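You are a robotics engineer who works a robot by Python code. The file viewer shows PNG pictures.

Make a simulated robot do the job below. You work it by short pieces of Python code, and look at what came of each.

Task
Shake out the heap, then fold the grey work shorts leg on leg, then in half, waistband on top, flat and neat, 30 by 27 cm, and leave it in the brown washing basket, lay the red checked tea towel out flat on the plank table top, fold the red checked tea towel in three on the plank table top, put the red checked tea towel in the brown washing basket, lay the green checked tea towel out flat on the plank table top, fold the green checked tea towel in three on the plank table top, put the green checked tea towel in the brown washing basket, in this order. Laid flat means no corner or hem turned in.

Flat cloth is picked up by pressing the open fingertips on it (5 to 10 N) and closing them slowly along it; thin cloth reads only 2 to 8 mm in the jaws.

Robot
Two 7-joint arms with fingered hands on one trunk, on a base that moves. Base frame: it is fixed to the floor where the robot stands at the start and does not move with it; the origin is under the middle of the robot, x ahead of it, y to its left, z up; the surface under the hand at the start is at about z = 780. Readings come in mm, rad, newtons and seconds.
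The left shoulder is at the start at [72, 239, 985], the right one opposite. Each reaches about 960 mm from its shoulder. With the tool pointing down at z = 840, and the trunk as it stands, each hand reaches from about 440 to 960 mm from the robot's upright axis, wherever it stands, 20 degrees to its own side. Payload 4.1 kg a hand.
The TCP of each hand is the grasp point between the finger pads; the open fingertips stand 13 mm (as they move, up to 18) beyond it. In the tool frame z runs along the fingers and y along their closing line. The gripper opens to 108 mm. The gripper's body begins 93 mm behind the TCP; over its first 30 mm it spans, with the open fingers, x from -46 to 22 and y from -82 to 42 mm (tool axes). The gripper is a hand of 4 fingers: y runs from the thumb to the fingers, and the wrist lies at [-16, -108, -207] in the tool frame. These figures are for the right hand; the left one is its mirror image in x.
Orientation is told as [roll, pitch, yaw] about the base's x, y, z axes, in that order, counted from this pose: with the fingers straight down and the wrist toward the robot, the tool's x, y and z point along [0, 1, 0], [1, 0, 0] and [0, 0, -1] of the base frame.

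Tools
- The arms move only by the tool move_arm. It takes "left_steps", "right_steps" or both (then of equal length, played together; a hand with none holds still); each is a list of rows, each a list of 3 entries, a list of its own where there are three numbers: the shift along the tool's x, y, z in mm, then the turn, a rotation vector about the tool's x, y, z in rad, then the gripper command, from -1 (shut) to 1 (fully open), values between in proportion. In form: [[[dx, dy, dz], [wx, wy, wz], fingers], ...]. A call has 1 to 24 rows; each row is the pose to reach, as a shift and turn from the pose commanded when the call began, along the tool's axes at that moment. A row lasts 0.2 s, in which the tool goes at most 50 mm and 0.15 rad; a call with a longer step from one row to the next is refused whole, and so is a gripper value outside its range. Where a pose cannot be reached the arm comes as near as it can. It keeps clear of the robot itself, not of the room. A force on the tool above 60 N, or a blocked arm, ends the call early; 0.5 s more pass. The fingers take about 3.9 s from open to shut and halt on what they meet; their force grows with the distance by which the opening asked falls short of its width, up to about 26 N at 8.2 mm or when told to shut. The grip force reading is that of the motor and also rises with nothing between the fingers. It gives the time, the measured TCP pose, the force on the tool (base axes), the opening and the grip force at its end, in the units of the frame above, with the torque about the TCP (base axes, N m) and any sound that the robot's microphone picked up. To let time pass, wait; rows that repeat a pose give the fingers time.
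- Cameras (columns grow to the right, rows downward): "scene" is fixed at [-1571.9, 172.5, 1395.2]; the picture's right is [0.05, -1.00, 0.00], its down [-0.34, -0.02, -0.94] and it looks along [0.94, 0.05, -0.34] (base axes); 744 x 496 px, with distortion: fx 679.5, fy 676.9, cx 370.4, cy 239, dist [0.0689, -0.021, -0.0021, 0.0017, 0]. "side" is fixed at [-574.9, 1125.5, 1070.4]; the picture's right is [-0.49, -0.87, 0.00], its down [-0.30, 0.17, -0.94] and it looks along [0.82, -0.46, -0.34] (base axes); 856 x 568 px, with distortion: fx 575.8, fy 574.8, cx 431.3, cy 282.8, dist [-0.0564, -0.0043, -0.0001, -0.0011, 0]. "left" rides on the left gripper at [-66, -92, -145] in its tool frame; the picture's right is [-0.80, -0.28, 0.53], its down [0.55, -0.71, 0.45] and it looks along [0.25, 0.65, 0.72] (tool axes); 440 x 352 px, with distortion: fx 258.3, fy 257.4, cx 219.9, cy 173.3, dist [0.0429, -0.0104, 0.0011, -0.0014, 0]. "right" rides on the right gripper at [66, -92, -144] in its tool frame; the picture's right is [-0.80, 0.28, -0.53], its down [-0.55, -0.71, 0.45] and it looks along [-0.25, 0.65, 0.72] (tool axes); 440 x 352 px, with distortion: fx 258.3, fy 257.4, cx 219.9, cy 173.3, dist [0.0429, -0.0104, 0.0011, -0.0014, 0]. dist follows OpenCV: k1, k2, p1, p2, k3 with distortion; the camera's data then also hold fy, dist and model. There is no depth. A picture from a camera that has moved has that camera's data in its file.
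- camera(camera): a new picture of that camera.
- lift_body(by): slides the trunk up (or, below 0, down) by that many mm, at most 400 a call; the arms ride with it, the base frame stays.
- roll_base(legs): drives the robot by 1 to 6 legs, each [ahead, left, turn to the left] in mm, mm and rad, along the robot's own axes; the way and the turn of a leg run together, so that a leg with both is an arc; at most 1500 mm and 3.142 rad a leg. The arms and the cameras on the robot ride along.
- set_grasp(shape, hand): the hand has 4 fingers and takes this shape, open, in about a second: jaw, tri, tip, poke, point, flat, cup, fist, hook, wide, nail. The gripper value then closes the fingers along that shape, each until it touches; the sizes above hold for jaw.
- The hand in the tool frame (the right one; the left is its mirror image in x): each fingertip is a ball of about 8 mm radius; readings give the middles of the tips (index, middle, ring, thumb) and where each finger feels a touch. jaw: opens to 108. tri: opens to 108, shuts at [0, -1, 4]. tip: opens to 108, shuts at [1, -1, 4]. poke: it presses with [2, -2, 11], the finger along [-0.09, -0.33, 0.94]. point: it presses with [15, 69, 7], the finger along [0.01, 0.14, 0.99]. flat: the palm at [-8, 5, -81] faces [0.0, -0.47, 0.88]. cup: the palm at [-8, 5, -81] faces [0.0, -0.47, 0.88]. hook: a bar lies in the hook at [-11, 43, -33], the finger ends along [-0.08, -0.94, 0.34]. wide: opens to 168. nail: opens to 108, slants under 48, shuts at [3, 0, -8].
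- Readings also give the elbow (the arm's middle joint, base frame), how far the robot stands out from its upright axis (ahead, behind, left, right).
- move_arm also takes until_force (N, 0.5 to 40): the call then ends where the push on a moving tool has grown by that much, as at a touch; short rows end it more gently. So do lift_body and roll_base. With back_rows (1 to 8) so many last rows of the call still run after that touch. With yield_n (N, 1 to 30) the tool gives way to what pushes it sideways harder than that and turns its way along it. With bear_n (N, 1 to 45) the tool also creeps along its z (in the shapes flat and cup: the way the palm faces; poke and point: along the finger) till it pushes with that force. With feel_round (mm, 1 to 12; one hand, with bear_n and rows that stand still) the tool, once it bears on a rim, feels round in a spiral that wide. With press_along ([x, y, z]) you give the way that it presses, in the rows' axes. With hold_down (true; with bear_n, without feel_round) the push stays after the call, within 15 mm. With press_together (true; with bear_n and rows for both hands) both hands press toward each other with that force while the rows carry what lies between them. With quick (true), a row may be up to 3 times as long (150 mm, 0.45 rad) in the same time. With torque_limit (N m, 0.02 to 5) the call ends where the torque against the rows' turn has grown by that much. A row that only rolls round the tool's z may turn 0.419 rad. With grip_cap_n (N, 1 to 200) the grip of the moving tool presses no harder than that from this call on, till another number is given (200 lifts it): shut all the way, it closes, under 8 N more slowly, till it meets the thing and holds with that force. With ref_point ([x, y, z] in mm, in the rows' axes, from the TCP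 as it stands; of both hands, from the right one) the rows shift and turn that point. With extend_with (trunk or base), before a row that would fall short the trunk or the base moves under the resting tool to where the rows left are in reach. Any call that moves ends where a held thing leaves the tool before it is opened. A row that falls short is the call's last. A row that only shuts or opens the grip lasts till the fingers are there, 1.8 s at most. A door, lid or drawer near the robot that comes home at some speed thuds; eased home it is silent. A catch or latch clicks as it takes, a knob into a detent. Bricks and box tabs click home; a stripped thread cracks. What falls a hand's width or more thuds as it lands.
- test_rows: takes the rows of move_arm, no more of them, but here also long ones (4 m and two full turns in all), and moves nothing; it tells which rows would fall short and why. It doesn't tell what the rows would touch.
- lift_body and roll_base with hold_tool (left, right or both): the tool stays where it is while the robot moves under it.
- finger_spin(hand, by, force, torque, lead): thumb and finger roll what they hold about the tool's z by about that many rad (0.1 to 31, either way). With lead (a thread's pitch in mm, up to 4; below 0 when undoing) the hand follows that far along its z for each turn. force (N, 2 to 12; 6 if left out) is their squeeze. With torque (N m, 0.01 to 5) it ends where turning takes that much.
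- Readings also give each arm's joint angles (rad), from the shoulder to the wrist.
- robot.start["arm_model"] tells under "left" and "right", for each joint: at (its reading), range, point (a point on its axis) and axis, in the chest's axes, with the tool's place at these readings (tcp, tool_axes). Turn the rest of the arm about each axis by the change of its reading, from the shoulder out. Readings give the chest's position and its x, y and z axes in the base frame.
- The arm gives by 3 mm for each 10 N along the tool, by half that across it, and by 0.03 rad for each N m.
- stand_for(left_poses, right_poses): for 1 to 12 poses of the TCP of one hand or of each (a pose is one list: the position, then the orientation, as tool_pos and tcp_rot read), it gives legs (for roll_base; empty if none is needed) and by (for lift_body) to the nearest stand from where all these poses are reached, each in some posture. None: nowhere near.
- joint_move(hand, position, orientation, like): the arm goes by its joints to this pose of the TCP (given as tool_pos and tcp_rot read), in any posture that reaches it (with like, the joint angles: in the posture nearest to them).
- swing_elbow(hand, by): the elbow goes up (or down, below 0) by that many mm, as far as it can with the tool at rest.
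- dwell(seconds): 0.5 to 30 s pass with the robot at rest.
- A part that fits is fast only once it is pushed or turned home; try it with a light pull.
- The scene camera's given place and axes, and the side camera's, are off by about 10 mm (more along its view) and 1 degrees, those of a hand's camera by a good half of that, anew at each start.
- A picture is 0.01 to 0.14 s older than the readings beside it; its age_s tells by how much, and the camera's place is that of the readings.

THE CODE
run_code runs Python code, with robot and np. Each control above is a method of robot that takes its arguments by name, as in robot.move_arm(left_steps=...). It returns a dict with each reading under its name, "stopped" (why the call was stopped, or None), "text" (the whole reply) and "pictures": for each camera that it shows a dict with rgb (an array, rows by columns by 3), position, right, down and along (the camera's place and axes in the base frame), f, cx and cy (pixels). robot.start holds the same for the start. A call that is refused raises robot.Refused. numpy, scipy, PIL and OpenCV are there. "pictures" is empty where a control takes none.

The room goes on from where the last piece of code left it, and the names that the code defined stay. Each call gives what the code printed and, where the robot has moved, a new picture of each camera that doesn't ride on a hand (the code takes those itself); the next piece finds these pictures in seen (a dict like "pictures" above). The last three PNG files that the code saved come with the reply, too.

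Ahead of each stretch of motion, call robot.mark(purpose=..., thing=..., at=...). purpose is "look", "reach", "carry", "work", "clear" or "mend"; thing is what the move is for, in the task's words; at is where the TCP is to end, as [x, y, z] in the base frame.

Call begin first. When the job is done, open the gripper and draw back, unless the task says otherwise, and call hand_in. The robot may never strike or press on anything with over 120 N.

Request:
begin()

```text
The code runs in /workdir/runs/start0.
time_s: 0.0
left_tool_pos: [456.5, 496.5, 1063.8]
left_tcp_rot: [0.0, 0.002, 0.0]
left_wrist_force: [0.0, 0.0, 0.0]
left_torque: [0.0, 0.0, 0.0]
left_grip_width: 107.6
left_grip_force: 0.1
left_shape: jaw
left_fingertips: [[-8.6, 61.6, 3.9], [9.9, 61.8, 3.8], [27.7, 62.0, 0.3], [6.8, -61.4, 2.2]]
left_joint angles: [0.084, 1.698, 0.696, 2.068, 1.712, -1.635, 0.595]
left_elbow: [100.0, 616.0, 1056.0]
right_tool_pos: [561.9, 27.5, 1072.5]
right_tcp_rot: [0.0, 0.0, -0.002]
right_wrist_force: [0.0, 0.0, 0.0]
right_torque: [0.0, 0.0, 0.0]
right_grip_width: 107.9
right_grip_force: 0.0
right_shape: jaw
right_fingertips: [[9.1, 60.4, 4.4], [-9.9, 61.7, 4.4], [-28.1, 62.0, -0.5], [-6.2, -60.9, 2.0]]
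right_joint angles: [1.948, 0.712, -1.045, 1.553, -1.742, 1.749, -1.908]
right_elbow: [421.0, -309.0, 1192.0]
trunk travel left (down, up): [-491.0, 449.0]
robot x, y, heading: [1.1, 2.4, 0.006]
stands out: [640.0, 290.0, 690.0, 380.0]
chest position: [3.2, 1.9, 984.5]
chest axes: [[1.0, 0.0, -0.0032], [0.0, 1.0, -0.0019], [0.0032, 0.0019, 1.0]]
at 0 s; pictures: scene, side
```

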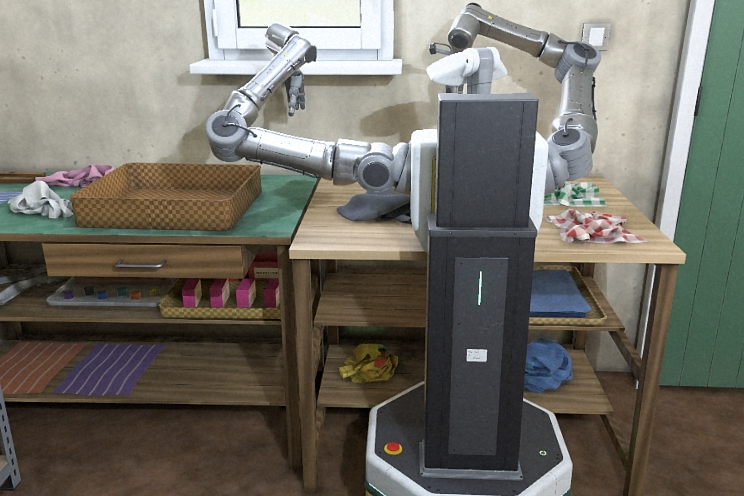

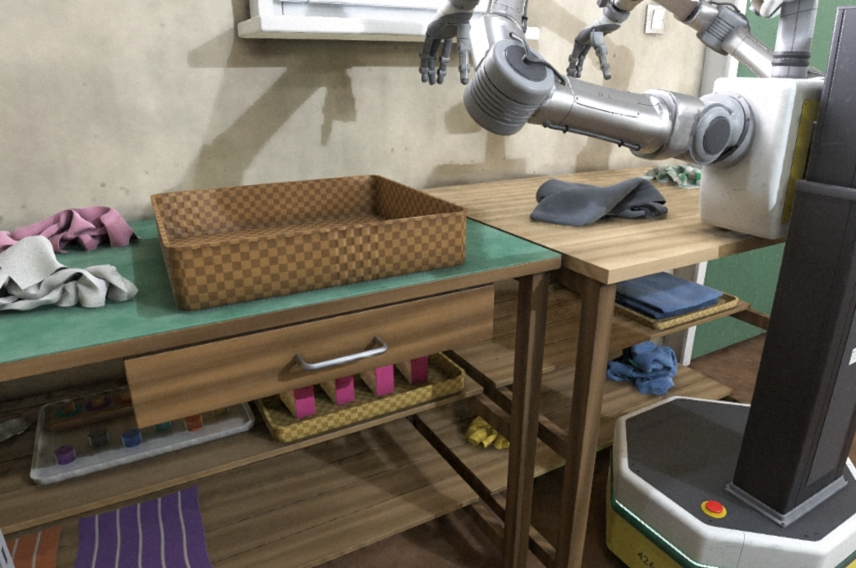

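```python
from PIL import Image
import cv2, os, json
print(robot.start.keys())
print(robot.start['arm_model'])
for c in ['left','right']:
    r=robot.camera(camera=c)
    p=r['pictures'][c]
    print({k:v for k,v in p.items() if k!='rgb'})
    Image.fromarray(p['rgb']).resize((880,704),Image.LANCZOS).save(f'{c}.png')
print(r.keys())
print({k:v for k,v in robot.start['pictures']['scene'].items() if k!='rgb'})
print(os.listdir('.'))
```

```text
dict_keys(['stopped', 'text', 'time_s', 'left_tool_pos', 'left_tcp_rot', 'left_wrist_force', 'left_torque', 'left_grip_width', 'left_grip_force', 'left_shape', 'left_fingertips', 'left_joint angles', 'left_elbow', 'right_tool_pos', 'right_tcp_rot', 'right_wrist_force', 'right_torque', 'right_grip_width', 'right_grip_force', 'right_shape', 'right_fingertips', 'right_joint angles', 'right_elbow', 'trunk travel left (down, up)', 'robot x, y, heading', 'stands out', 'chest position', 'chest axes', 'pictures', 'arm_model'])
{'left': {'at': [0.08325, 1.69873, 0.69551, 2.06874, 1.71217, -1.6359, 0.59586], 'range': [[-1.15192, 2.96706], [-0.40143, 2.56563], [-2.56563, 2.56563], [0.03491, 2.51327], [-2.86234, 2.86234], [-2.00713, 2.00713], [-3.00197, 3.00197]], 'point': [[66.8, 163.8, 0.8], [68.6, 237.3, 1.1], [70.2, 351.2, 16.0], [96.3, 613.7, 72.9], [172.6, 580.2, 145.1], [340.4, 507.8, 290.8], [373.7, 508.0, 247.1]], 'axis': [[0.001, -0.9548, -0.2974], [0.9963, -0.0247, 0.0826], [-0.0138, -0.9914, -0.1302], [0.7038, 0.0828, -0.7056], [-0.6175, 0.5625, -0.5499], [-0.447, -0.8261, -0.3431], [-0.6057, -0.0027, 0.7957]], 'slides': [False, False, False, False, False, False, False], 'tcp': [449.6, 492.4, 84.4], 'tool_axes': [[0.0005, 1.0, 0.0038], [1.0, -0.0005, 0.0049], [0.0049, 0.0038, -1.0]]}, 'right': {'at': [1.94726, 0.71227, -1.04615, 1.55299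, -1.74219, 1.74934, -1.90834], 'range': [[-1.15192, 2.96706], [-0.40143, 2.56563], [-2.56563, 2.56563], [0.03491, 2.51327], [-2.86234, 2.86234], [-2.00713, 2.00713], [-3.00197, 3.00197]], 'point': [[66.8, -167.6, 0.2], [87.0, -232.4, 28.5], [184.7, -265.0, 79.4], [417.0, -311.8, 208.5], [459.8, -223.3, 258.4], [445.2, 6.6, 298.1], [478.6, 6.7, 254.4]], 'axis': [[-0.0009, -0.9559, 0.2937], [0.3705, -0.2731, -0.8878], [0.8506, -0.2841, 0.4424], [-0.5075, -0.2239, 0.832], [0.1525, 0.9271, 0.3425], [-0.749, 0.3345, -0.5719], [0.6075, 0.002, -0.7944]], 'slides': [False, False, False, False, False, False, False], 'tcp': [555.0, 23.4, 91.9], 'tool_axes': [[0.0016, 1.0, 0.0038], [1.0, -0.0017, 0.0071], [0.0071, 0.0038, -1.0]]}}
{'position': array([ 365.8,  431.4, 1208.7]), 'right': array([-0.2853, -0.7966, -0.533 ]), 'down': array([-0.7067,  0.5505, -0.4444]), 'along': array([ 0.6474,  0.2498, -0.7201]), 'f': 258.3, 'cx': 219.9, 'cy': 173.3, 'fy': 257.4, 'dist': array([ 0.0429, -0.0104,  0.0011, -0.0014,  0.    ]), 'model': 'radial', 'age_s': 0.037}
{'position': array([ 469.3,   94.6, 1216.8]), 'right': array([ 0.2821, -0.7994,  0.5305]), 'down': array([-0.7071, -0.5469, -0.4481]), 'along': array([ 0.6483, -0.2488, -0.7196]), 'f': 258.3, 'cx': 219.9, 'cy': 173.3, 'fy': 257.4, 'dist': array([ 0.0429, -0.0104,  0.0011, -0.0014,  0.    ]), 'model': 'radial', 'age_s': 0.047}
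dict_keys(['stopped', 'text', 'taken', 'pictures'])
{'position': array([-1571.9,   172.5,  1395.2]), 'right': array([ 0.05  , -0.9987,  0.    ]), 'down': array([-0.3405, -0.0171, -0.9401]), 'along': array([ 0.9389,  0.047 , -0.3409]), 'f': 679.5, 'cx': 370.4, 'cy': 239.0, 'fy': 676.9, 'dist': array([ 0.0689, -0.021 , -0.0021,  0.0017,  0.    ]), 'model': 'radial', 'age_s': 0.116}
['now.json', '.link', '.new', '.mark', '.shown', 'printed.txt', 'left.png', 'pics', 'right.png']
at 0 s; pictures: left.png, right.png
```

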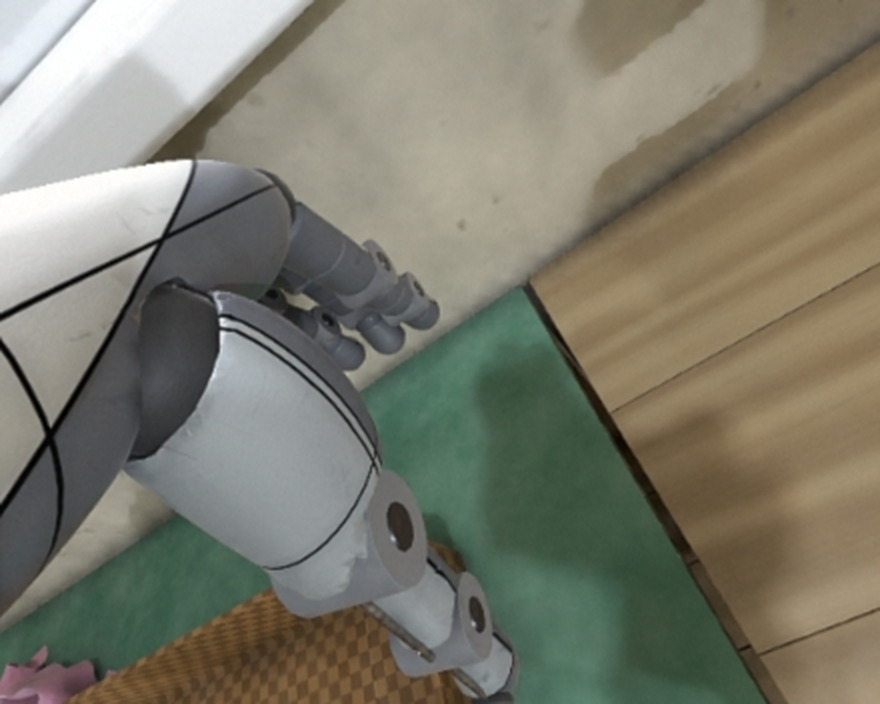

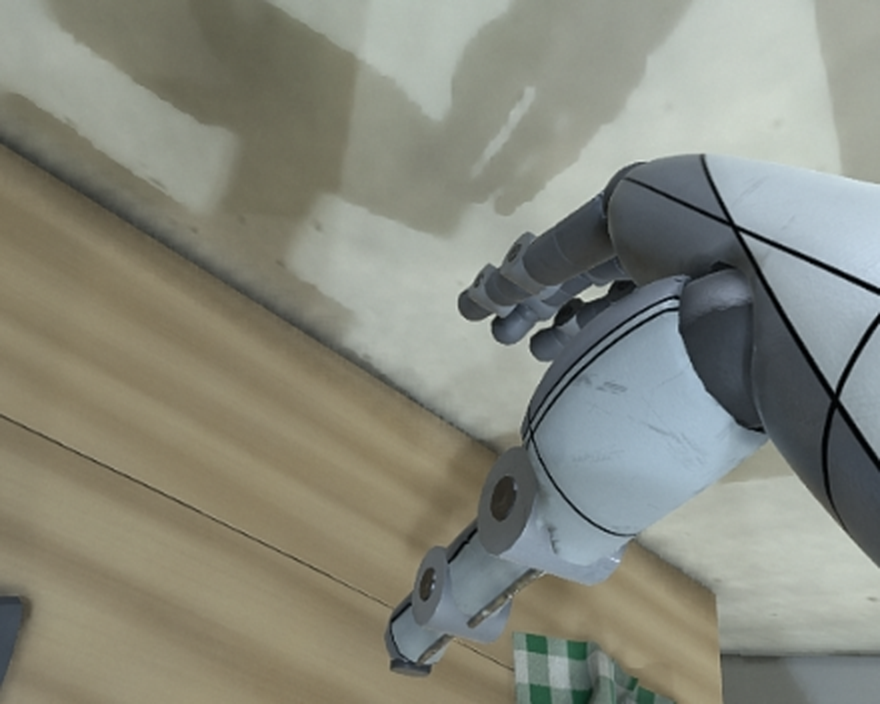

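```python
from scipy.spatial.transform import Rotation as Rot
from PIL import ImageDraw
def K(p): return np.array([[p['f'],0,p['cx']],[0,p.get('fy',p['f']),p['cy']],[0,0,1.]])
def Rc(p): return np.array([p['right'],p['down'],p['along']],float)
def ray(p,u,v):
    n=cv2.undistortPoints(np.array([[[u,v]]],float),K(p),np.array(p['dist'],float))[0,0]
    d=Rc(p).T@np.array([n[0],n[1],1.]); return d/np.linalg.norm(d)
def bp(p,u,v,z=780):
    d=ray(p,u,v); o=np.array(p['position'],float); return o+d*(z-o[2])/d[2]
def proj(p,P):
    P=np.atleast_2d(np.array(P,float)); Q=(P-np.array(p['position']))@Rc(p).T
    x=Q[:,0]/Q[:,2]; y=Q[:,1]/Q[:,2]; r2=x*x+y*y
    k1,k2,p1,p2,k3=p['dist']; f=1+k1*r2+k2*r2*r2+k3*r2**3
    xd=x*f+2*p1*x*y+p2*(r2+2*x*x); yd=y*f+p1*(r2+2*y*y)+2*p2*x*y
    uv=np.stack([p['f']*xd+p['cx'],p['fy']*yd+p['cy']],1)
    uv[(Q[:,2]<=1)|(r2>2.0)]=-1e4
    return uv
def tri(obs):
    A=np.zeros((3,3));b=np.zeros(3)
    for p,u,v in obs:
        d=ray(p,u,v);M=np.eye(3)-np.outer(d,d);A+=M;b+=M@np.array(p['position'])
    X=np.linalg.solve(A,b)
    return X,[float(np.linalg.norm(np.cross(ray(p,u,v),X-p['position']))) for p,u,v in obs]
def crop(p,box,s,name,grid=20):
    im=Image.fromarray(p['rgb']).crop(box).resize(((box[2]-box[0])*s,(box[3]-box[1])*s),Image.BICUBIC)
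    d=ImageDraw.Draw(im)
    if grid:
        for u in range((box[0]//grid+1)*grid,box[2],grid):
            X=(u-box[0]+.5)*s; d.line([X,0,X,8],fill='yellow'); d.text((X+2,8),str(u),fill='yellow')
        for v in range((box[1]//grid+1)*grid,box[3],grid):
            Y=(v-box[1]+.5)*s; d.line([0,Y,8,Y],fill='yellow'); d.text((10,Y-4),str(v),fill='yellow')
    im.save(name)
def ortho(p,xr=(200,1000),yr=(-700,600),z=780,s=1.0,name=None,grid=100):
    xs=np.arange(xr[1],xr[0],-1/s); ys=np.arange(yr[1],yr[0],-1/s)
    Y,X=np.meshgrid(ys,xs); P=np.stack([X.ravel(),Y.ravel(),np.full(X.size,z)],1)
    uv=proj(p,P).astype(np.float32)
    im=cv2.remap(p['rgb'],uv[:,0].reshape(X.shape),uv[:,1].reshape(X.shape),cv2.INTER_CUBIC)
    if name: gridsave(im,xr,yr,s,name,grid)
    return im
def gridsave(im,xr,yr,s,name,grid=100,pts=None):
    I=Image.fromarray(im); d=ImageDraw.Draw(I,'RGBA')
    if grid:
        for x in range(int(np.ceil(xr[0]/grid)*grid),int(xr[1])+1,grid):
            Y=(xr[1]-x)*s; d.line([0,Y,I.width,Y],fill=(0,255,255,70)); d.text((2,Y+1),f'x{x}',fill='yellow')
        for y in range(int(np.ceil(yr[0]/grid)*grid),int(yr[1])+1,grid):
            X=(yr[1]-y)*s; d.line([X,0,X,I.height],fill=(0,255,255,70)); d.text((X+2,2),f'y{y}',fill='yellow')
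    if pts is not None:
        for q in pts:
            X=(yr[1]-q[1])*s;Y=(xr[1]-q[0])*s; d.ellipse([X-3,Y-3,X+3,Y+3],outline='red')
    I.save(name)
S0=robot.start['pictures']['scene'];D0=robot.start['pictures']['side']
crop(S0,(270,150,710,290),3,'a.png')
crop(D0,(400,140,800,300),3,'b.png')
print('table scene',[bp(S0,*q).round() for q in [(289,250),(686,254),(604,176),(319,178)]])
print('table side',[bp(D0,*q).round() for q in [(608,270),(420,189)]])
print(tri([(S0,289,250),(D0,608,270)]))
print('basket',tri([(S0,229,199),(D0,466,208)]),tri([(S0,72,194),(D0,166,247)]),tri([(S0,260,166),(D0,377,175)]),tri([(S0,126,163),(D0,151,196)]))
ortho(S0,(200,1100),(-700,1300),s=.6,name='c.png')
```

```text
table scene [array([ 30., 460., 780.]), array([  50., -525.,  780.]), array([ 815., -532.,  780.]), array([746., 470., 780.])]
table side [array([ 37., 459., 780.]), array([784., 395., 780.])]
(array([ 34.88318878, 460.50533815, 779.39481122]), [1.2638989822900213, 1.2638989822899527])
basket (array([171.7312539 , 641.82857544, 871.75040308]), [1.455664145070917, 1.455664145070745]) (array([ 192.17180653, 1077.92094818,  869.00836224]), [1.321899074219046, 1.3218990742189944]) (array([533.62357294, 631.20399519, 872.86273276]), [0.3204541487393715, 0.3204541487393265]) (array([ 545.76582772, 1067.60222922,  871.82893999]), [1.0205206169080812, 1.0205206169079057])
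at 0 s; pictures: a.png, b.png, c.png
```

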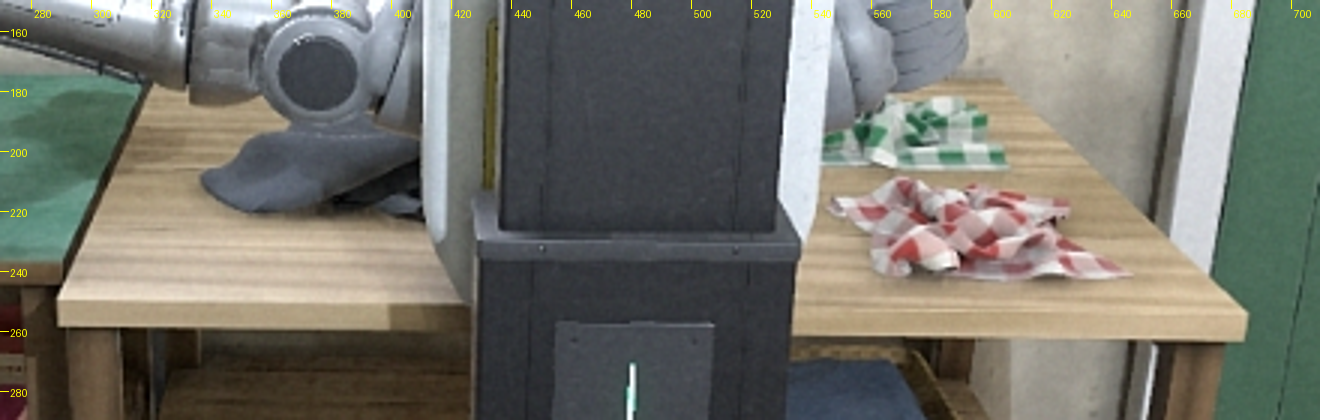

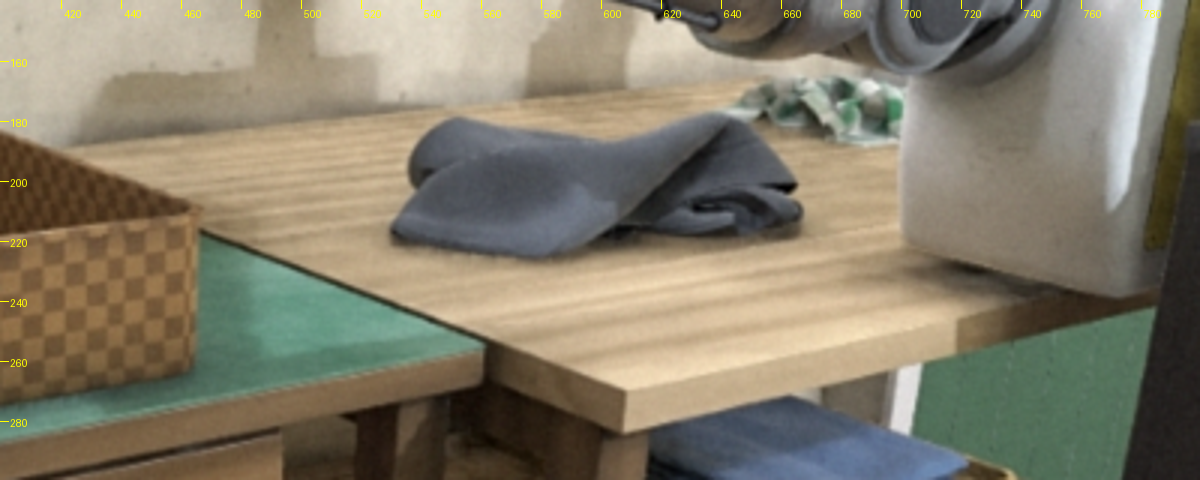

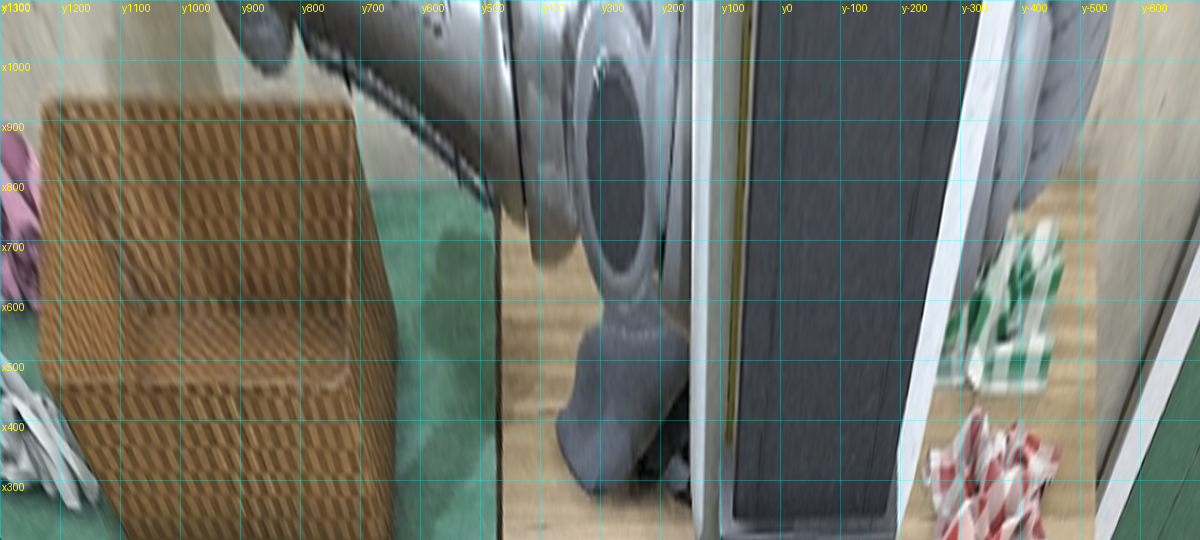

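```python
AM=robot.start['arm_model']
R0=np.array([[0,1,0],[1,0,0],[0,0,-1.]]).T
def rpy2R(rpy): return Rot.from_euler('xyz',rpy).as_matrix()@R0
def R2rpy(R): return Rot.from_matrix(R@R0.T).as_euler('xyz')
def fk(h,q):
    m=AM[h]; T=np.eye(4); pts=[];axs=[]
    for i in range(7):
        a=np.array(m['axis'][i]);a/=np.linalg.norm(a);p=np.array(m['point'][i])
        pts.append(T[:3,:3]@p+T[:3,3]);axs.append(T[:3,:3]@a)
        Ri=Rot.from_rotvec(a*(q[i]-m['at'][i])).as_matrix()
        Ti=np.eye(4);Ti[:3,:3]=Ri;Ti[:3,3]=p-Ri@p;T=T@Ti
    return T[:3,:3]@np.array(m['tcp'])+T[:3,3],T[:3,:3]@np.array(m['tool_axes']).T,np.array(pts),np.array(axs)
for h in ['left','right']:
    p,R,pts,axs=fk(h,np.zeros(7)); print(h,p.round(),R.round(2),pts.round(),axs.round(2),sep='\n')
print('sill',tri([(S0,190,65),(D0,237,24)]),tri([(S0,402,63),(D0,537,30)]))
L0=robot.camera(camera='left')['pictures']['left'];Rr0=robot.camera(camera='right')['pictures']['right']
print('back edge',bp(L0,263,141),bp(L0,439,19),bp(Rr0,0,72),bp(Rr0,358,298))
print(bp(L0,388,351),bp(Rr0,257,316),bp(Rr0,10,299))
```

```text
left
[  32.  288. -942.]
[[-0.   0.8 -0.6]
 [ 1.   0.   0. ]
 [ 0.  -0.6 -0.8]]
[[  67.  164.    1.]
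 [  67.  237.    1.]
 [  67.  237. -114.]
 [ 100.  238. -382.]
 [  68.  238. -488.]
 [  69.  304. -712.]
 [  69.  304. -767.]]
[[ 0.   -0.95 -0.3 ]
 [ 1.    0.    0.  ]
 [-0.   -0.    1.  ]
 [ 0.   -1.   -0.  ]
 [-0.   -0.    1.  ]
 [ 0.   -1.   -0.  ]
 [-0.   -0.    1.  ]]
right
[  32. -288. -944.]
[[-0.   0.8 -0.6]
 [ 1.   0.   0. ]
 [ 0.  -0.6 -0.8]]
[[  67. -168.    0.]
 [  67. -241.   -0.]
 [  67. -241. -115.]
 [ 100. -240. -383.]
 [  68. -240. -489.]
 [  69. -305. -713.]
 [  69. -305. -768.]]
[[-0.   -0.96  0.29]
 [-1.   -0.   -0.  ]
 [ 0.    0.   -1.  ]
 [ 0.   -1.   -0.  ]
 [ 0.    0.   -1.  ]
 [ 0.   -1.   -0.  ]
 [ 0.    0.   -1.  ]]
sill (array([ 655.89987557,  863.78787107, 1170.17369802]), [1.3725287071231107, 1.3725287071234358]) (array([ 588.5067322 ,  182.23270836, 1182.65107888]), [6.90427456702766, 6.9042745670275965])
back edge [757.62063493 458.68865687 780.        ] [758.07085263  84.49143501 780.        ] [773.34141811 369.55196135 780.        ] [ 777.10758133 -526.08892812  780.        ]
[363.56597559 467.40238853 780.        ] [ 617.57904372 -230.33311767  780.        ] [499.26742592 133.9461566  780.        ]
at 0 s; pictures: none, as the robot has not moved
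```

```python
ST={}
def upd(r):
    for k,v in r.items():
        if k not in('pictures',): ST[k]=v
    return r
def show(r=None):
    r=r or ST
    print('t',r.get('time_s'),'stopped',r.get('stopped'),'base',r.get('robot x, y, heading'),'chest',r.get('chest position'))
    for h in['left','right']:
        print(' ',h,r[h+'_tool_pos'],r[h+'_tcp_rot'],'F',r[h+'_wrist_force'],'w',r[h+'_grip_width'],'gf',r[h+'_grip_force'],'elb',r[h+'_elbow'],'q',np.round(r[h+'_joint angles'],2).tolist())
PICS=[]
def cam(c):
    p=robot.camera(camera=c)['pictures'][c]; PICS.append((c,p)); return p
def save2(p,name,s=2,grid=20):
    h,w=p['rgb'].shape[:2]; crop(p,(0,0,w,h),s,name,grid)
robot.mark(purpose='reach',thing='grey work shorts',at=[160,597,1064])
r=upd(robot.roll_base(legs=[[-300,100,0]]))
show(); print(r['text'])
L1=cam('left');R1=cam('right')
save2(L1,'a.png');save2(R1,'b.png')
```

```text
t 2.5 stopped None base [-303.5, 98.2, -0.001] chest [-299.8, 99.7, 984.6]
  left [151.1, 596.7, 1063.7] [-0.002, 0.002, 0.005] F [1.3, -2.6, 0.6] w 107.6 gf 0.1 elb [-206.0, 714.0, 1056.0] q [0.08, 1.7, 0.7, 2.07, 1.71, -1.64, 0.6]
  right [258.6, 128.5, 1073.2] [-0.002, -0.002, 0.004] F [0.4, -1.5, -0.8] w 107.9 gf 0.1 elb [120.0, -209.0, 1193.0] q [1.95, 0.71, -1.05, 1.55, -1.74, 1.75, -1.91]
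time_s: 2.5
left_tool_pos: [151.1, 596.7, 1063.7]
left_tcp_rot: [-0.002, 0.002, 0.005]
left_wrist_force: [1.3, -2.6, 0.6]
left_torque: [0.58, 0.41, 0.3]
left_grip_width: 107.6
left_grip_force: 0.1
left_shape: jaw
left_fingertips: [[-8.6, 61.6, 3.9], [9.9, 61.8, 3.8], [27.7, 62.0, 0.3], [6.8, -61.4, 2.2]]
left_joint angles: [0.084, 1.698, 0.695, 2.068, 1.712, -1.635, 0.595]
left_elbow: [-206.0, 714.0, 1056.0]
right_tool_pos: [258.6, 128.5, 1073.2]
right_tcp_rot: [-0.002, -0.002, 0.004]
right_wrist_force: [0.4, -1.5, -0.8]
right_torque: [0.26, 0.0, 0.11]
right_grip_width: 107.9
right_grip_force: 0.1
right_shape: jaw
right_fingertips: [[9.1, 60.4, 4.4], [-9.9, 61.7, 4.4], [-28.1, 62.0, -0.5], [-6.2, -60.9, 2.0]]
right_joint angles: [1.948, 0.712, -1.047, 1.552, -1.742, 1.751, -1.909]
right_elbow: [120.0, -209.0, 1193.0]
trunk travel left (down, up): [-491.0, 449.0]
robot x, y, heading: [-303.5, 98.2, -0.001]
stands out: [640.0, 290.0, 690.0, 380.0]
chest position: [-299.8, 99.7, 984.6]
chest axes: [[1.0, 0.0052, -0.0026], [-0.0052, 1.0, -0.0022], [0.0026, 0.0022, 1.0]]
at 3 s; pictures: scene, side, a.png, b.png
```

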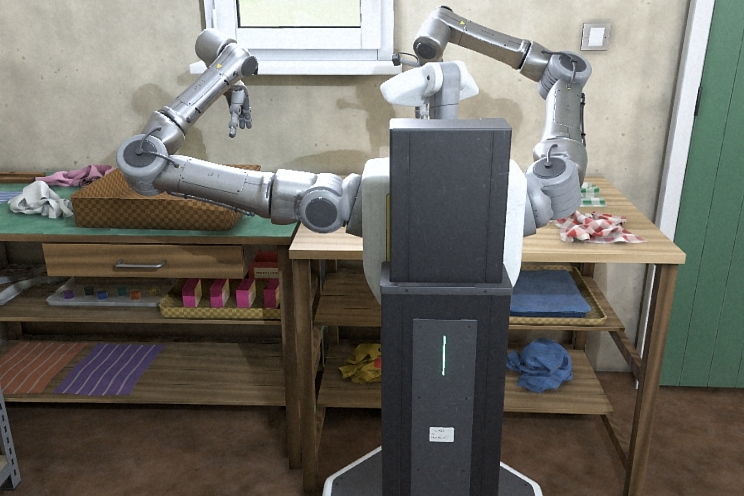

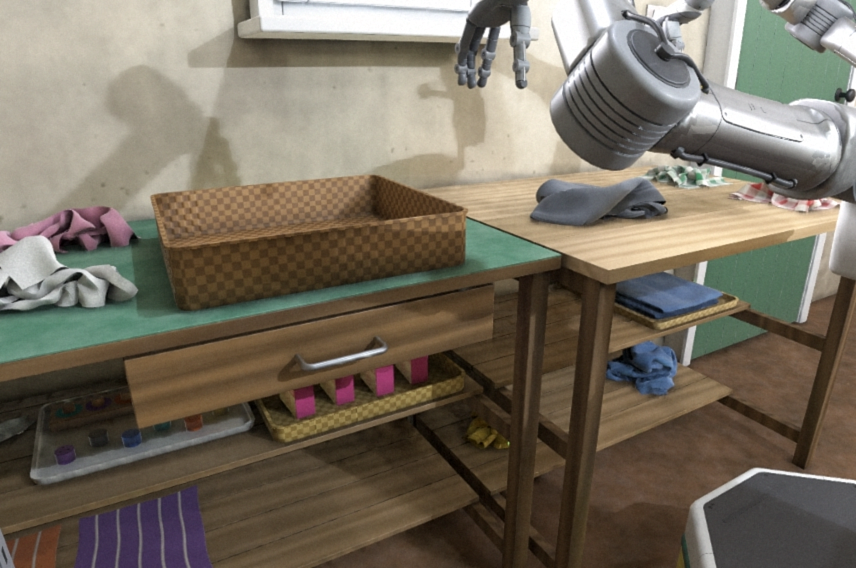

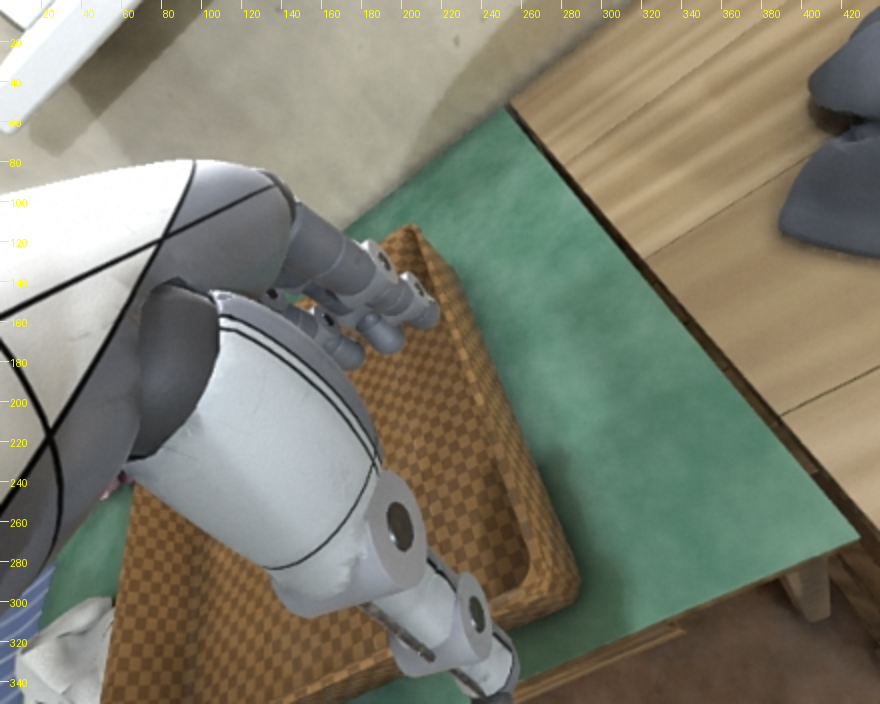

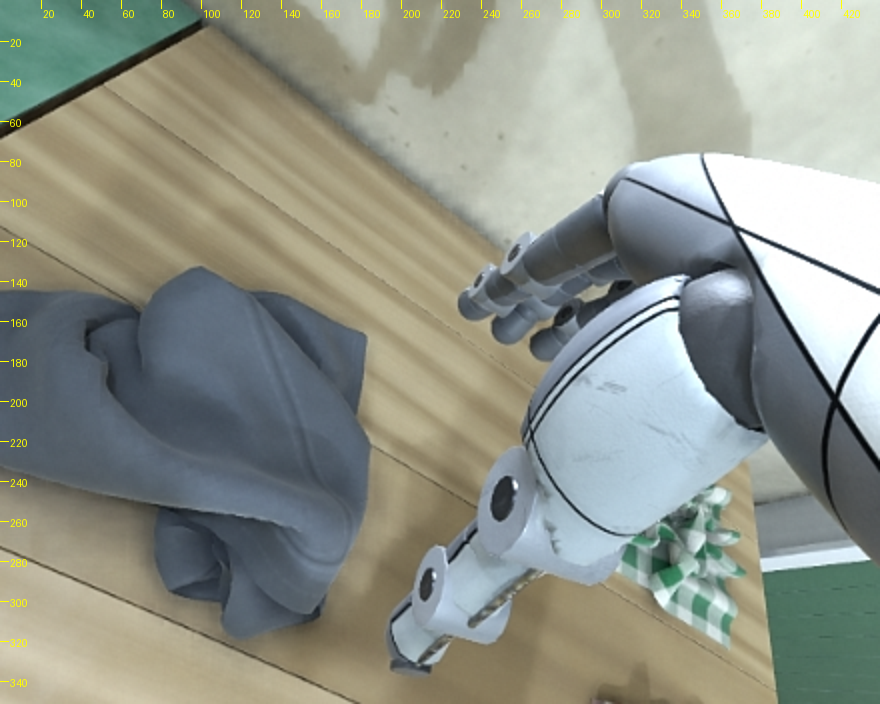

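```python
def enh(rgb,lo=30,hi=160):
    return np.clip((rgb.astype(float)-lo)/(hi-lo)*255,0,255).astype(np.uint8)
def E(p,lo=30,hi=160):
    q=dict(p);q['rgb']=enh(p['rgb'],lo,hi);return q
def multi(c,n=6):
    ps=[robot.camera(camera=c)['pictures'][c] for _ in range(n)]
    p=dict(ps[0]);p['rgb']=np.mean([q['rgb'] for q in ps],0).round().astype(np.uint8);PICS.append((c,p));return p
R1=multi('right');D1=multi('side')
crop(E(R1,40,140),(0,120,200,330),5,'a.png')
ortho(E(R1),(150,650),(-50,450),z=800,s=2,name='b.png',grid=50)
crop(E(D1,20,150),(515,160,685,240),7,'c.png')
```

```text
at 3 s; pictures: a.png, b.png, c.png
```

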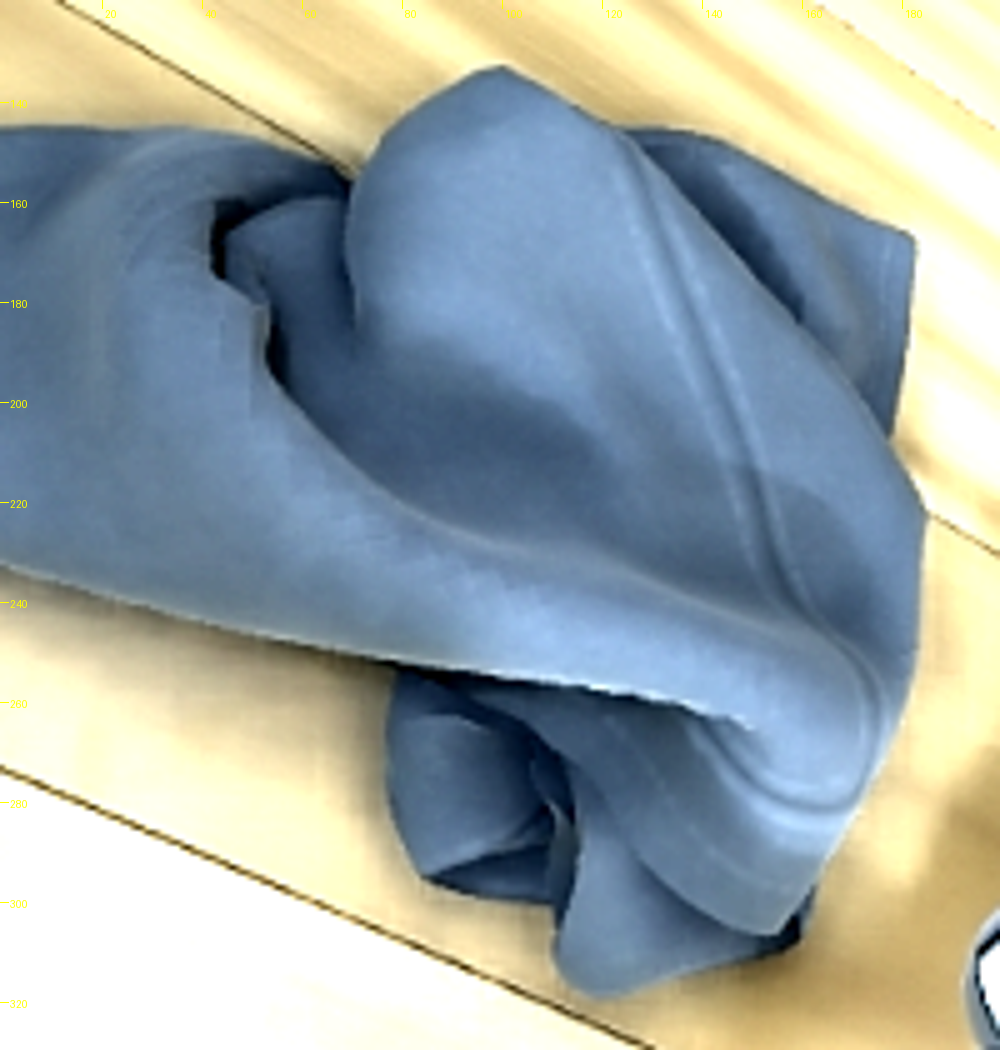

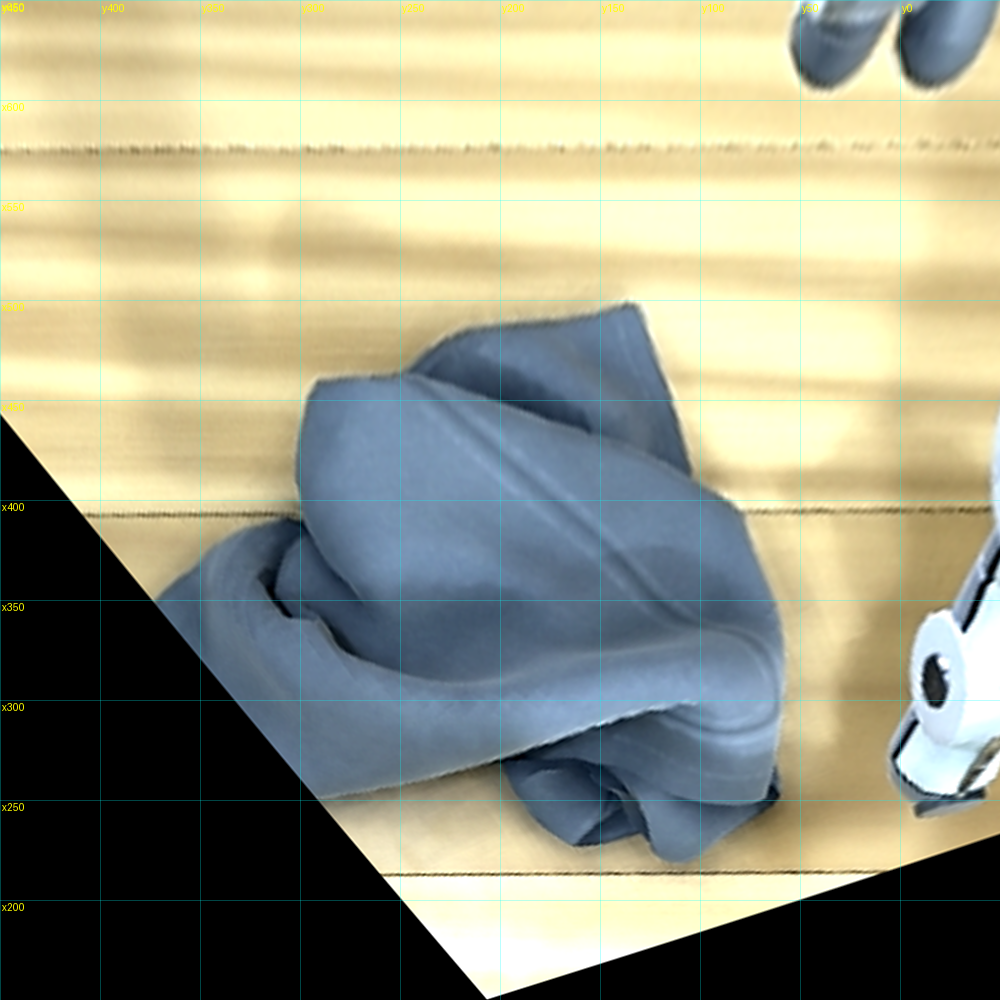

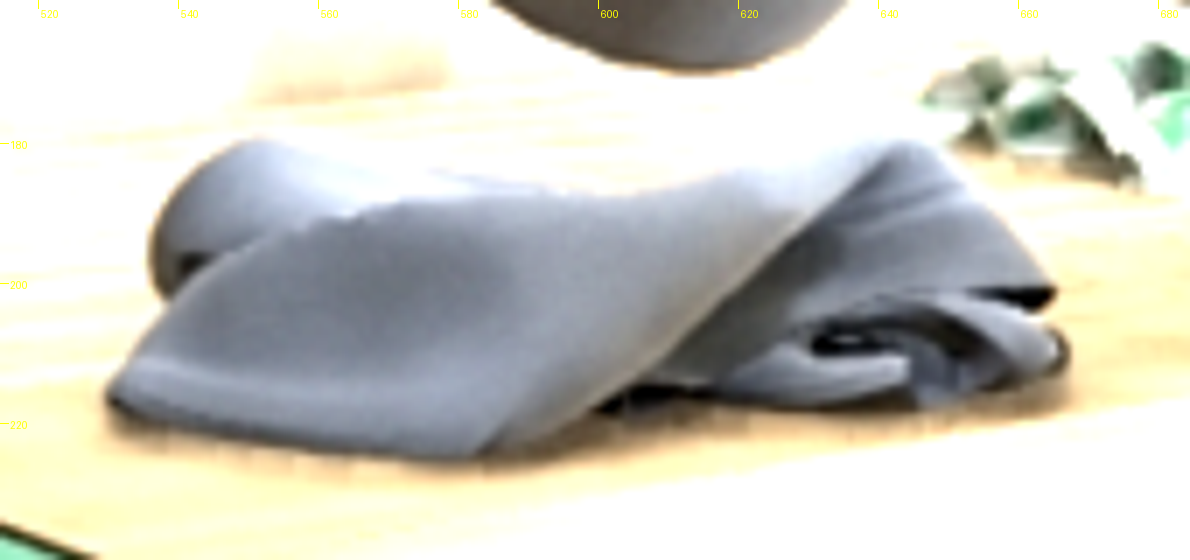

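```python
from scipy.spatial.transform import Slerp
from scipy.optimize import least_squares
def pose(h): return np.array(ST[h+'_tool_pos'],float),rpy2R(ST[h+'_tcp_rot'])
GR={'left':1.0,'right':1.0}
def g_of(w): return float(np.clip(w/54.0-1,-1,1))
def W(p,rpy=None,g=None): return (np.array(p,float),None if rpy is None else (rpy2R(rpy) if np.size(rpy)==3 else np.array(rpy)),g)
def fill(h,wps):
    p,R=pose(h);g=GR[h];out=[(p,R,g)]
    for w in wps:
        p=w[0];R=R if w[1] is None else w[1];g=g if w[2] is None else w[2];out.append((p,R,g))
    return out
def plan(left=None,right=None,v=42,wv=0.13,smooth=True,ease=True,minrows=1):
    P={h:fill(h,w) for h,w in (('left',left),('right',right)) if w}
    n=len(next(iter(P.values())))
    assert all(len(x)==n for x in P.values())
    dur=[]
    for i in range(n-1):
        d=1e-3
        for x in P.values():
            d=max(d,np.linalg.norm(x[i+1][0]-x[i][0])/v,Rot.from_matrix(x[i][1].T@x[i+1][1]).magnitude()/wv)
        dur.append(d)
    T=np.r_[0,np.cumsum(dur)]
    N=max(minrows,int(np.ceil(T[-1]+(1.0 if ease and T[-1]>2 else 0))))
    sp=np.ones(N)
    if ease and N>=4: sp[0]=sp[-1]=0.5
    ts=np.cumsum(sp)/sp.sum()*T[-1]
    out={}
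    for h,x in P.items():
        ps=np.array([a[0] for a in x]);sl=Slerp(T,Rot.from_matrix([a[1] for a in x]));gs=[a[2] for a in x]
        pp=np.stack([np.interp(ts,T,ps[:,k]) for k in range(3)],1)
        if smooth and N>3 and n>2:
            q=np.vstack([ps[0],pp]);q2=q.copy();q2[2:-2]=0.2*q[1:-3]+0.6*q[2:-2]+0.2*q[3:-1];pp=q2[1:]
        out[h]=[(pp[i],sl(min(ts[i],T[-1])).as_matrix(),float(np.interp(ts[i],T,gs))) for i in range(N)]
    return out
def torows(base,seq):
    p0,Rb=base
    return [[(Rb.T@(p-p0)).round(2).tolist(),Rot.from_matrix(Rb.T@R).as_rotvec().round(4).tolist(),round(float(np.clip(g,-1,1)),3)] for p,R,g in seq]
def test(pl):
    N=len(next(iter(pl.values())));idx=np.unique(np.linspace(0,N-1,min(N,24)).round().astype(int))
    r=robot.test_rows(**{h+'_steps':torows(pose(h),[s[i] for i in idx]) for h,s in pl.items()})
    print('TEST',N,'rows:',r['text'][:700]);return r
def run(pl,quiet=False,**kw):
    N=len(next(iter(pl.values())));base={h:pose(h) for h in pl}
    k=int(np.ceil(N/24));cuts=np.linspace(0,N,k+1).round().astype(int)
    for a,b in zip(cuts[:-1],cuts[1:]):
        r=upd(robot.move_arm(**{h+'_steps':torows(base[h],s[a:b]) for h,s in pl.items()},**kw))
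        for h,s in pl.items(): base[h]=s[b-1][:2];GR[h]=s[b-1][2]
        if r['stopped']: break
    if not quiet: show()
    extra=[l for l in r['text'].split('\n') if not any(l.startswith(k) for k in('left_','right_','time_s','trunk travel','robot x','stands out','chest '))]
    if extra: print('NOTE',extra)
    return r
def ik(h,p,R,chest,q0,wreg=0.5):
    lo,hi=np.array(AM[h]['range']).T
    def f(q):
        pp,RR,_,_=fk(h,q)
        return np.r_[pp+chest-p,300*Rot.from_matrix(RR.T@R).as_rotvec(),wreg*(q-q0)]
    s=least_squares(f,np.clip(q0,lo+.03,hi-.03),bounds=(lo+.02,hi-.02),max_nfev=60)
    return s.x,np.linalg.norm(s.fun[:6])
for cz in [985,1150,1250,1350]:
    print('chest',cz)
    for h,y in(('left',330),('right',-130)):
        q=np.array(ST[h+'_joint angles']);s=''
        for x in[350,250,150,100,450,550,600,650]:
            qq,e=ik(h,np.array([x,y,790.]),R0,np.array([-300,100,cz]),q)
            s+=f' x{x}:{e:.0f}/ez{fk(h,qq)[2][3][2]+cz:.0f}'
        print(h,s)
```

```text
chest 985
left  x350:37/ez1170 x250:0/ez1168 x150:35/ez1229 x100:68/ez1253 x450:0/ez842 x550:0/ez894 x600:0/ez928 x650:21/ez999
right  x350:0/ez1039 x250:0/ez1058 x150:0/ez1073 x100:21/ez890 x450:0/ez1018 x550:0/ez997 x600:4/ez1008 x650:41/ez1003
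chest 1150
left  x350:0/ez938 x250:0/ez927 x150:0/ez867 x100:5/ez794 x450:0/ez930 x550:0/ez979 x600:0/ez1049 x650:39/ez1078
right  x350:0/ez1126 x250:0/ez1134 x150:0/ez1133 x100:0/ez1014 x450:0/ez1107 x550:0/ez1077 x600:17/ez1083 x650:56/ez1081
chest 1250
left  x350:0/ez991 x250:0/ez975 x150:0/ez937 x100:0/ez925 x450:0/ez989 x550:0/ez1057 x600:23/ez1125 x650:65/ez1129
right  x350:0/ez1167 x250:0/ez1170 x150:0/ez1166 x100:5/ez1018 x450:0/ez1153 x550:2/ez1128 x600:40/ez1129 x650:80/ez1131
chest 1350
left  x350:0/ez1048 x250:0/ez1036 x150:0/ez1000 x100:0/ez1003 x450:0/ez1071 x550:21/ez1173 x600:62/ez1179 x650:103/ez1185
right  x350:0/ez1204 x250:0/ez1205 x150:18/ez1036 x100:21/ez1001 x450:0/ez1196 x550:37/ez1176 x600:76/ez1182 x650:116/ez1189
at 3 s; pictures: none, as the robot has not moved
```

```python
import time
def fkfast(h,q):
    m=AMF[h];R=np.eye(3);t=np.zeros(3);pts=np.zeros((7,3));axs=np.zeros((7,3))
    for i in range(7):
        a=m['axis'][i];p=m['point'][i];pts[i]=R@p+t;axs[i]=R@a
        th=q[i]-m['at'][i];Kk=m['K'][i];Ri=np.eye(3)+np.sin(th)*Kk+(1-np.cos(th))*m['K2'][i]
        t=R@(p-Ri@p)+t;R=R@Ri
    return R@m['tcp']+t,R@m['Rt'],pts,axs
AMF={}
for h in AM:
    m=AM[h];ax=np.array(m['axis']);ax/=np.linalg.norm(ax,axis=1)[:,None]
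    Ks=np.array([[[0,-a[2],a[1]],[a[2],0,-a[0]],[-a[1],a[0],0]] for a in ax])
    AMF[h]=dict(axis=ax,point=np.array(m['point']),at=np.array(m['at']),K=Ks,K2=Ks@Ks,tcp=np.array(m['tcp']),Rt=Rot.from_matrix(np.array(m['tool_axes']).T).as_matrix(),rng=np.array(m['range']))
def ik(h,p,R,chest,q0,it=80):
    lo,hi=AMF[h]['rng'].T;q=np.clip(np.array(q0,float),lo+.02,hi-.02);mid=(lo+hi)/2;hw=(hi-lo)/2
    for k in range(it):
        pp,RR,pts,axs=fkfast(h,q)
        e=np.r_[p-chest-pp,300*Rot.from_matrix(R@RR.T).as_rotvec()]
        J=np.vstack([np.cross(axs,pp-pts).T,300*axs.T])
        Ji=J.T@np.linalg.inv(J@J.T+200*np.eye(6))
        gq=-((q-mid)/hw)**5*0.3*(k<it-15)
        dq=Ji@e+(np.eye(7)-Ji@J)@gq
        dq*=min(1,0.3/np.abs(dq).max());q=np.clip(q+dq,lo+.02,hi-.02)
    return q,np.linalg.norm(e)
qA=np.array(ST['left_joint angles']);qB=np.array(ST['right_joint angles'])
for cz in[1200]:
  for nm,q0 in(('A',qA),('B',qB)):
    print(cz,nm)
    for p,rpy in[((350,330,790),(0,0,0)),((150,330,790),(0,0,0)),((550,330,790),(0,0,0)),((350,0,790),(0,0,0)),((350,330,790),(0,0,-1.57)),((350,330,790),(0,0,1.0)),((550,330,790),(0,0,-1.57)),((150,330,790),(0,0,-1.57)),((350,330,1400),(0,0,0)),((350,330,1450),(0,-1.2,0)),((350,330,800),(0,-0.8,0)),((350,330,800),(0,-0.8,-1.57))]:
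        q,e=ik('left',np.array(p,float),rpy2R(rpy),np.array([-300,100,cz]),q0)
        print(p,rpy,'e%.0f'%e,q.round(2),(fkfast('left',q)[2][3]+[-300,100,cz]).round())
```

```text
1200 A
(350, 330, 790) (0, 0, 0) e0 [ 0.65  0.86 -1.02  1.85  0.41 -1.16  1.18] [  -0.  585. 1012.]
(150, 330, 790) (0, 0, 0) e0 [ 0.22  0.95 -0.95  2.38  0.08 -1.4   1.26] [-140.  630.  969.]
(550, 330, 790) (0, 0, 0) e484 [-1.13  2.55  0.64  1.33  0.06 -0.19  2.65] [ -13.  583. 1380.]
(350, 0, 790) (0, 0, 0) e561 [-1.13  2.55  0.85  2.11  0.44 -1.08  2.74] [ -11.  578. 1385.]
(350, 330, 790) (0, 0, -1.57) e0 [ 0.81  0.81 -0.81  1.42  1.68 -1.21 -1.06] [  48.  561. 1046.]
(350, 330, 790) (0, 0, 1.0) e348 [-1.13  2.55  0.7   1.94  0.99 -0.99  2.91] [ -12.  581. 1381.]
(550, 330, 790) (0, 0, -1.57) e83 [ 1.25  0.34 -0.69  0.22  1.6  -1.37 -1.64] [ 159.  357. 1122.]
(150, 330, 790) (0, 0, -1.57) e0 [ 0.4   1.1  -0.74  2.17  1.47 -1.04 -0.72] [ -93.  660. 1042.]
(350, 330, 1400) (0, 0, 0) e77 [-0.79  2.55  1.39  1.42  1.87 -1.35  0.79] [ -59.  548. 1464.]
(350, 330, 1450) (0, -1.2, 0) e0 [-0.64  2.38  0.86  2.09  0.06 -0.98  2.15] [-106.  599. 1448.]
(350, 330, 800) (0, -0.8, 0) e0 [ 0.04  0.35 -0.41  1.66 -0.97 -0.44  1.34] [-187.  457.  839.]
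(350, 330, 800) (0, -0.8, -1.57) e0 [ 0.7   0.52 -0.09  0.78  1.97 -1.68 -1.64] [ 47. 492. 977.]
1200 B
(350, 330, 790) (0, 0, 0) e0 [ 1.22  1.   -1.56  1.63 -2.36  0.82 -1.84] [  82.  577. 1178.]
(150, 330, 790) (0, 0, 0) e0 [ 0.74  1.17 -1.18  2.29 -2.69  1.25 -1.71] [ -29.  655. 1108.]
(550, 330, 790) (0, 0, 0) e0 [ 1.23  0.56 -1.49  0.52 -1.62  0.59 -2.84] [ 145.  433. 1118.]
(350, 0, 790) (0, 0, 0) e0 [ 1.56  0.21 -1.82  1.19 -2.14  0.96 -1.49] [ 167.  274. 1194.]
(350, 330, 790) (0, 0, -1.57) e555 [ 0.93  0.57 -0.64  0.57 -1.51  1.39 -2.98] [  99.  475. 1041.]
(350, 330, 790) (0, 0, 1.0) e0 [ 1.44  0.72 -1.84  1.43 -2.07  1.31 -0.93] [ 147.  470. 1207.]
(550, 330, 790) (0, 0, -1.57) e805 [ 1.3   0.33 -2.55  0.12  1.43  1.87 -2.89] [ 150.  366. 1094.]
(150, 330, 790) (0, 0, -1.57) e395 [ 0.41  0.93 -0.58  1.67 -1.56  1.22 -2.98] [-72. 623. 997.]
(350, 330, 1400) (0, 0, 0) e0 [ 2.13  1.15 -1.44  1.19 -1.43  1.51 -2.63] [  17.  538. 1456.]
(350, 330, 1450) (0, -1.2, 0) e0 [ 1.73  1.45 -0.98  2.11 -2.68  1.14 -1.78] [ -36.  639. 1371.]
(350, 330, 800) (0, -0.8, 0) e94 [ 1.62  0.25 -2.55  1.84 -2.84  1.67 -0.07] [ 171.  298. 1205.]
(350, 330, 800) (0, -0.8, -1.57) e725 [ 1.    0.47 -2.44  0.23  0.99  1.7  -2.98] [  93.  445. 1009.]
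at 3 s; pictures: none, as the robot has not moved
```

```python
robot.mark(purpose='reach',thing='grey work shorts',at=[220,400,1000])
r=upd(robot.lift_body(by=215,hold_tool='both'));show()
pl=plan(left=[W((220,400,1000),(0,0,-0.5))])
t=test(pl)
print({k:v for k,v in t.items() if k!='text'})
```

```text
t 6.2 stopped None base [-303.5, 98.2, -0.001] chest [-298.7, 99.8, 1198.0]
  left [151.1, 596.1, 1062.7] [-0.002, 0.002, 0.005] F [1.5, -2.1, 1.4] w 107.6 gf 0.0 elb [-246.0, 711.0, 1109.0] q [-0.17, 1.3, 0.53, 2.36, 1.25, -1.48, 0.59]
  right [258.8, 128.2, 1072.2] [-0.002, 0.0, 0.004] F [-0.4, -2.3, -0.3] w 107.9 gf 0.1 elb [156.0, -222.0, 1298.0] q [1.67, 0.66, -1.22, 1.84, -2.0, 1.58, -1.63]
TEST 7 rows: every row is in reach
left fingertips at the last pose, as now bent (base frame): [[268.0, 362.0, 998.0], [278.0, 378.0, 998.0], [287.0, 394.0, 1002.0], [169.0, 435.0, 1000.0]]
{'stopped': None, 'every row is in reach': '', 'left fingertips at the last pose, as now bent (base frame)': [[268.0, 362.0, 998.0], [278.0, 378.0, 998.0], [287.0, 394.0, 1002.0], [169.0, 435.0, 1000.0]], 'pictures': {}}
at 6 s; pictures: scene, side
```

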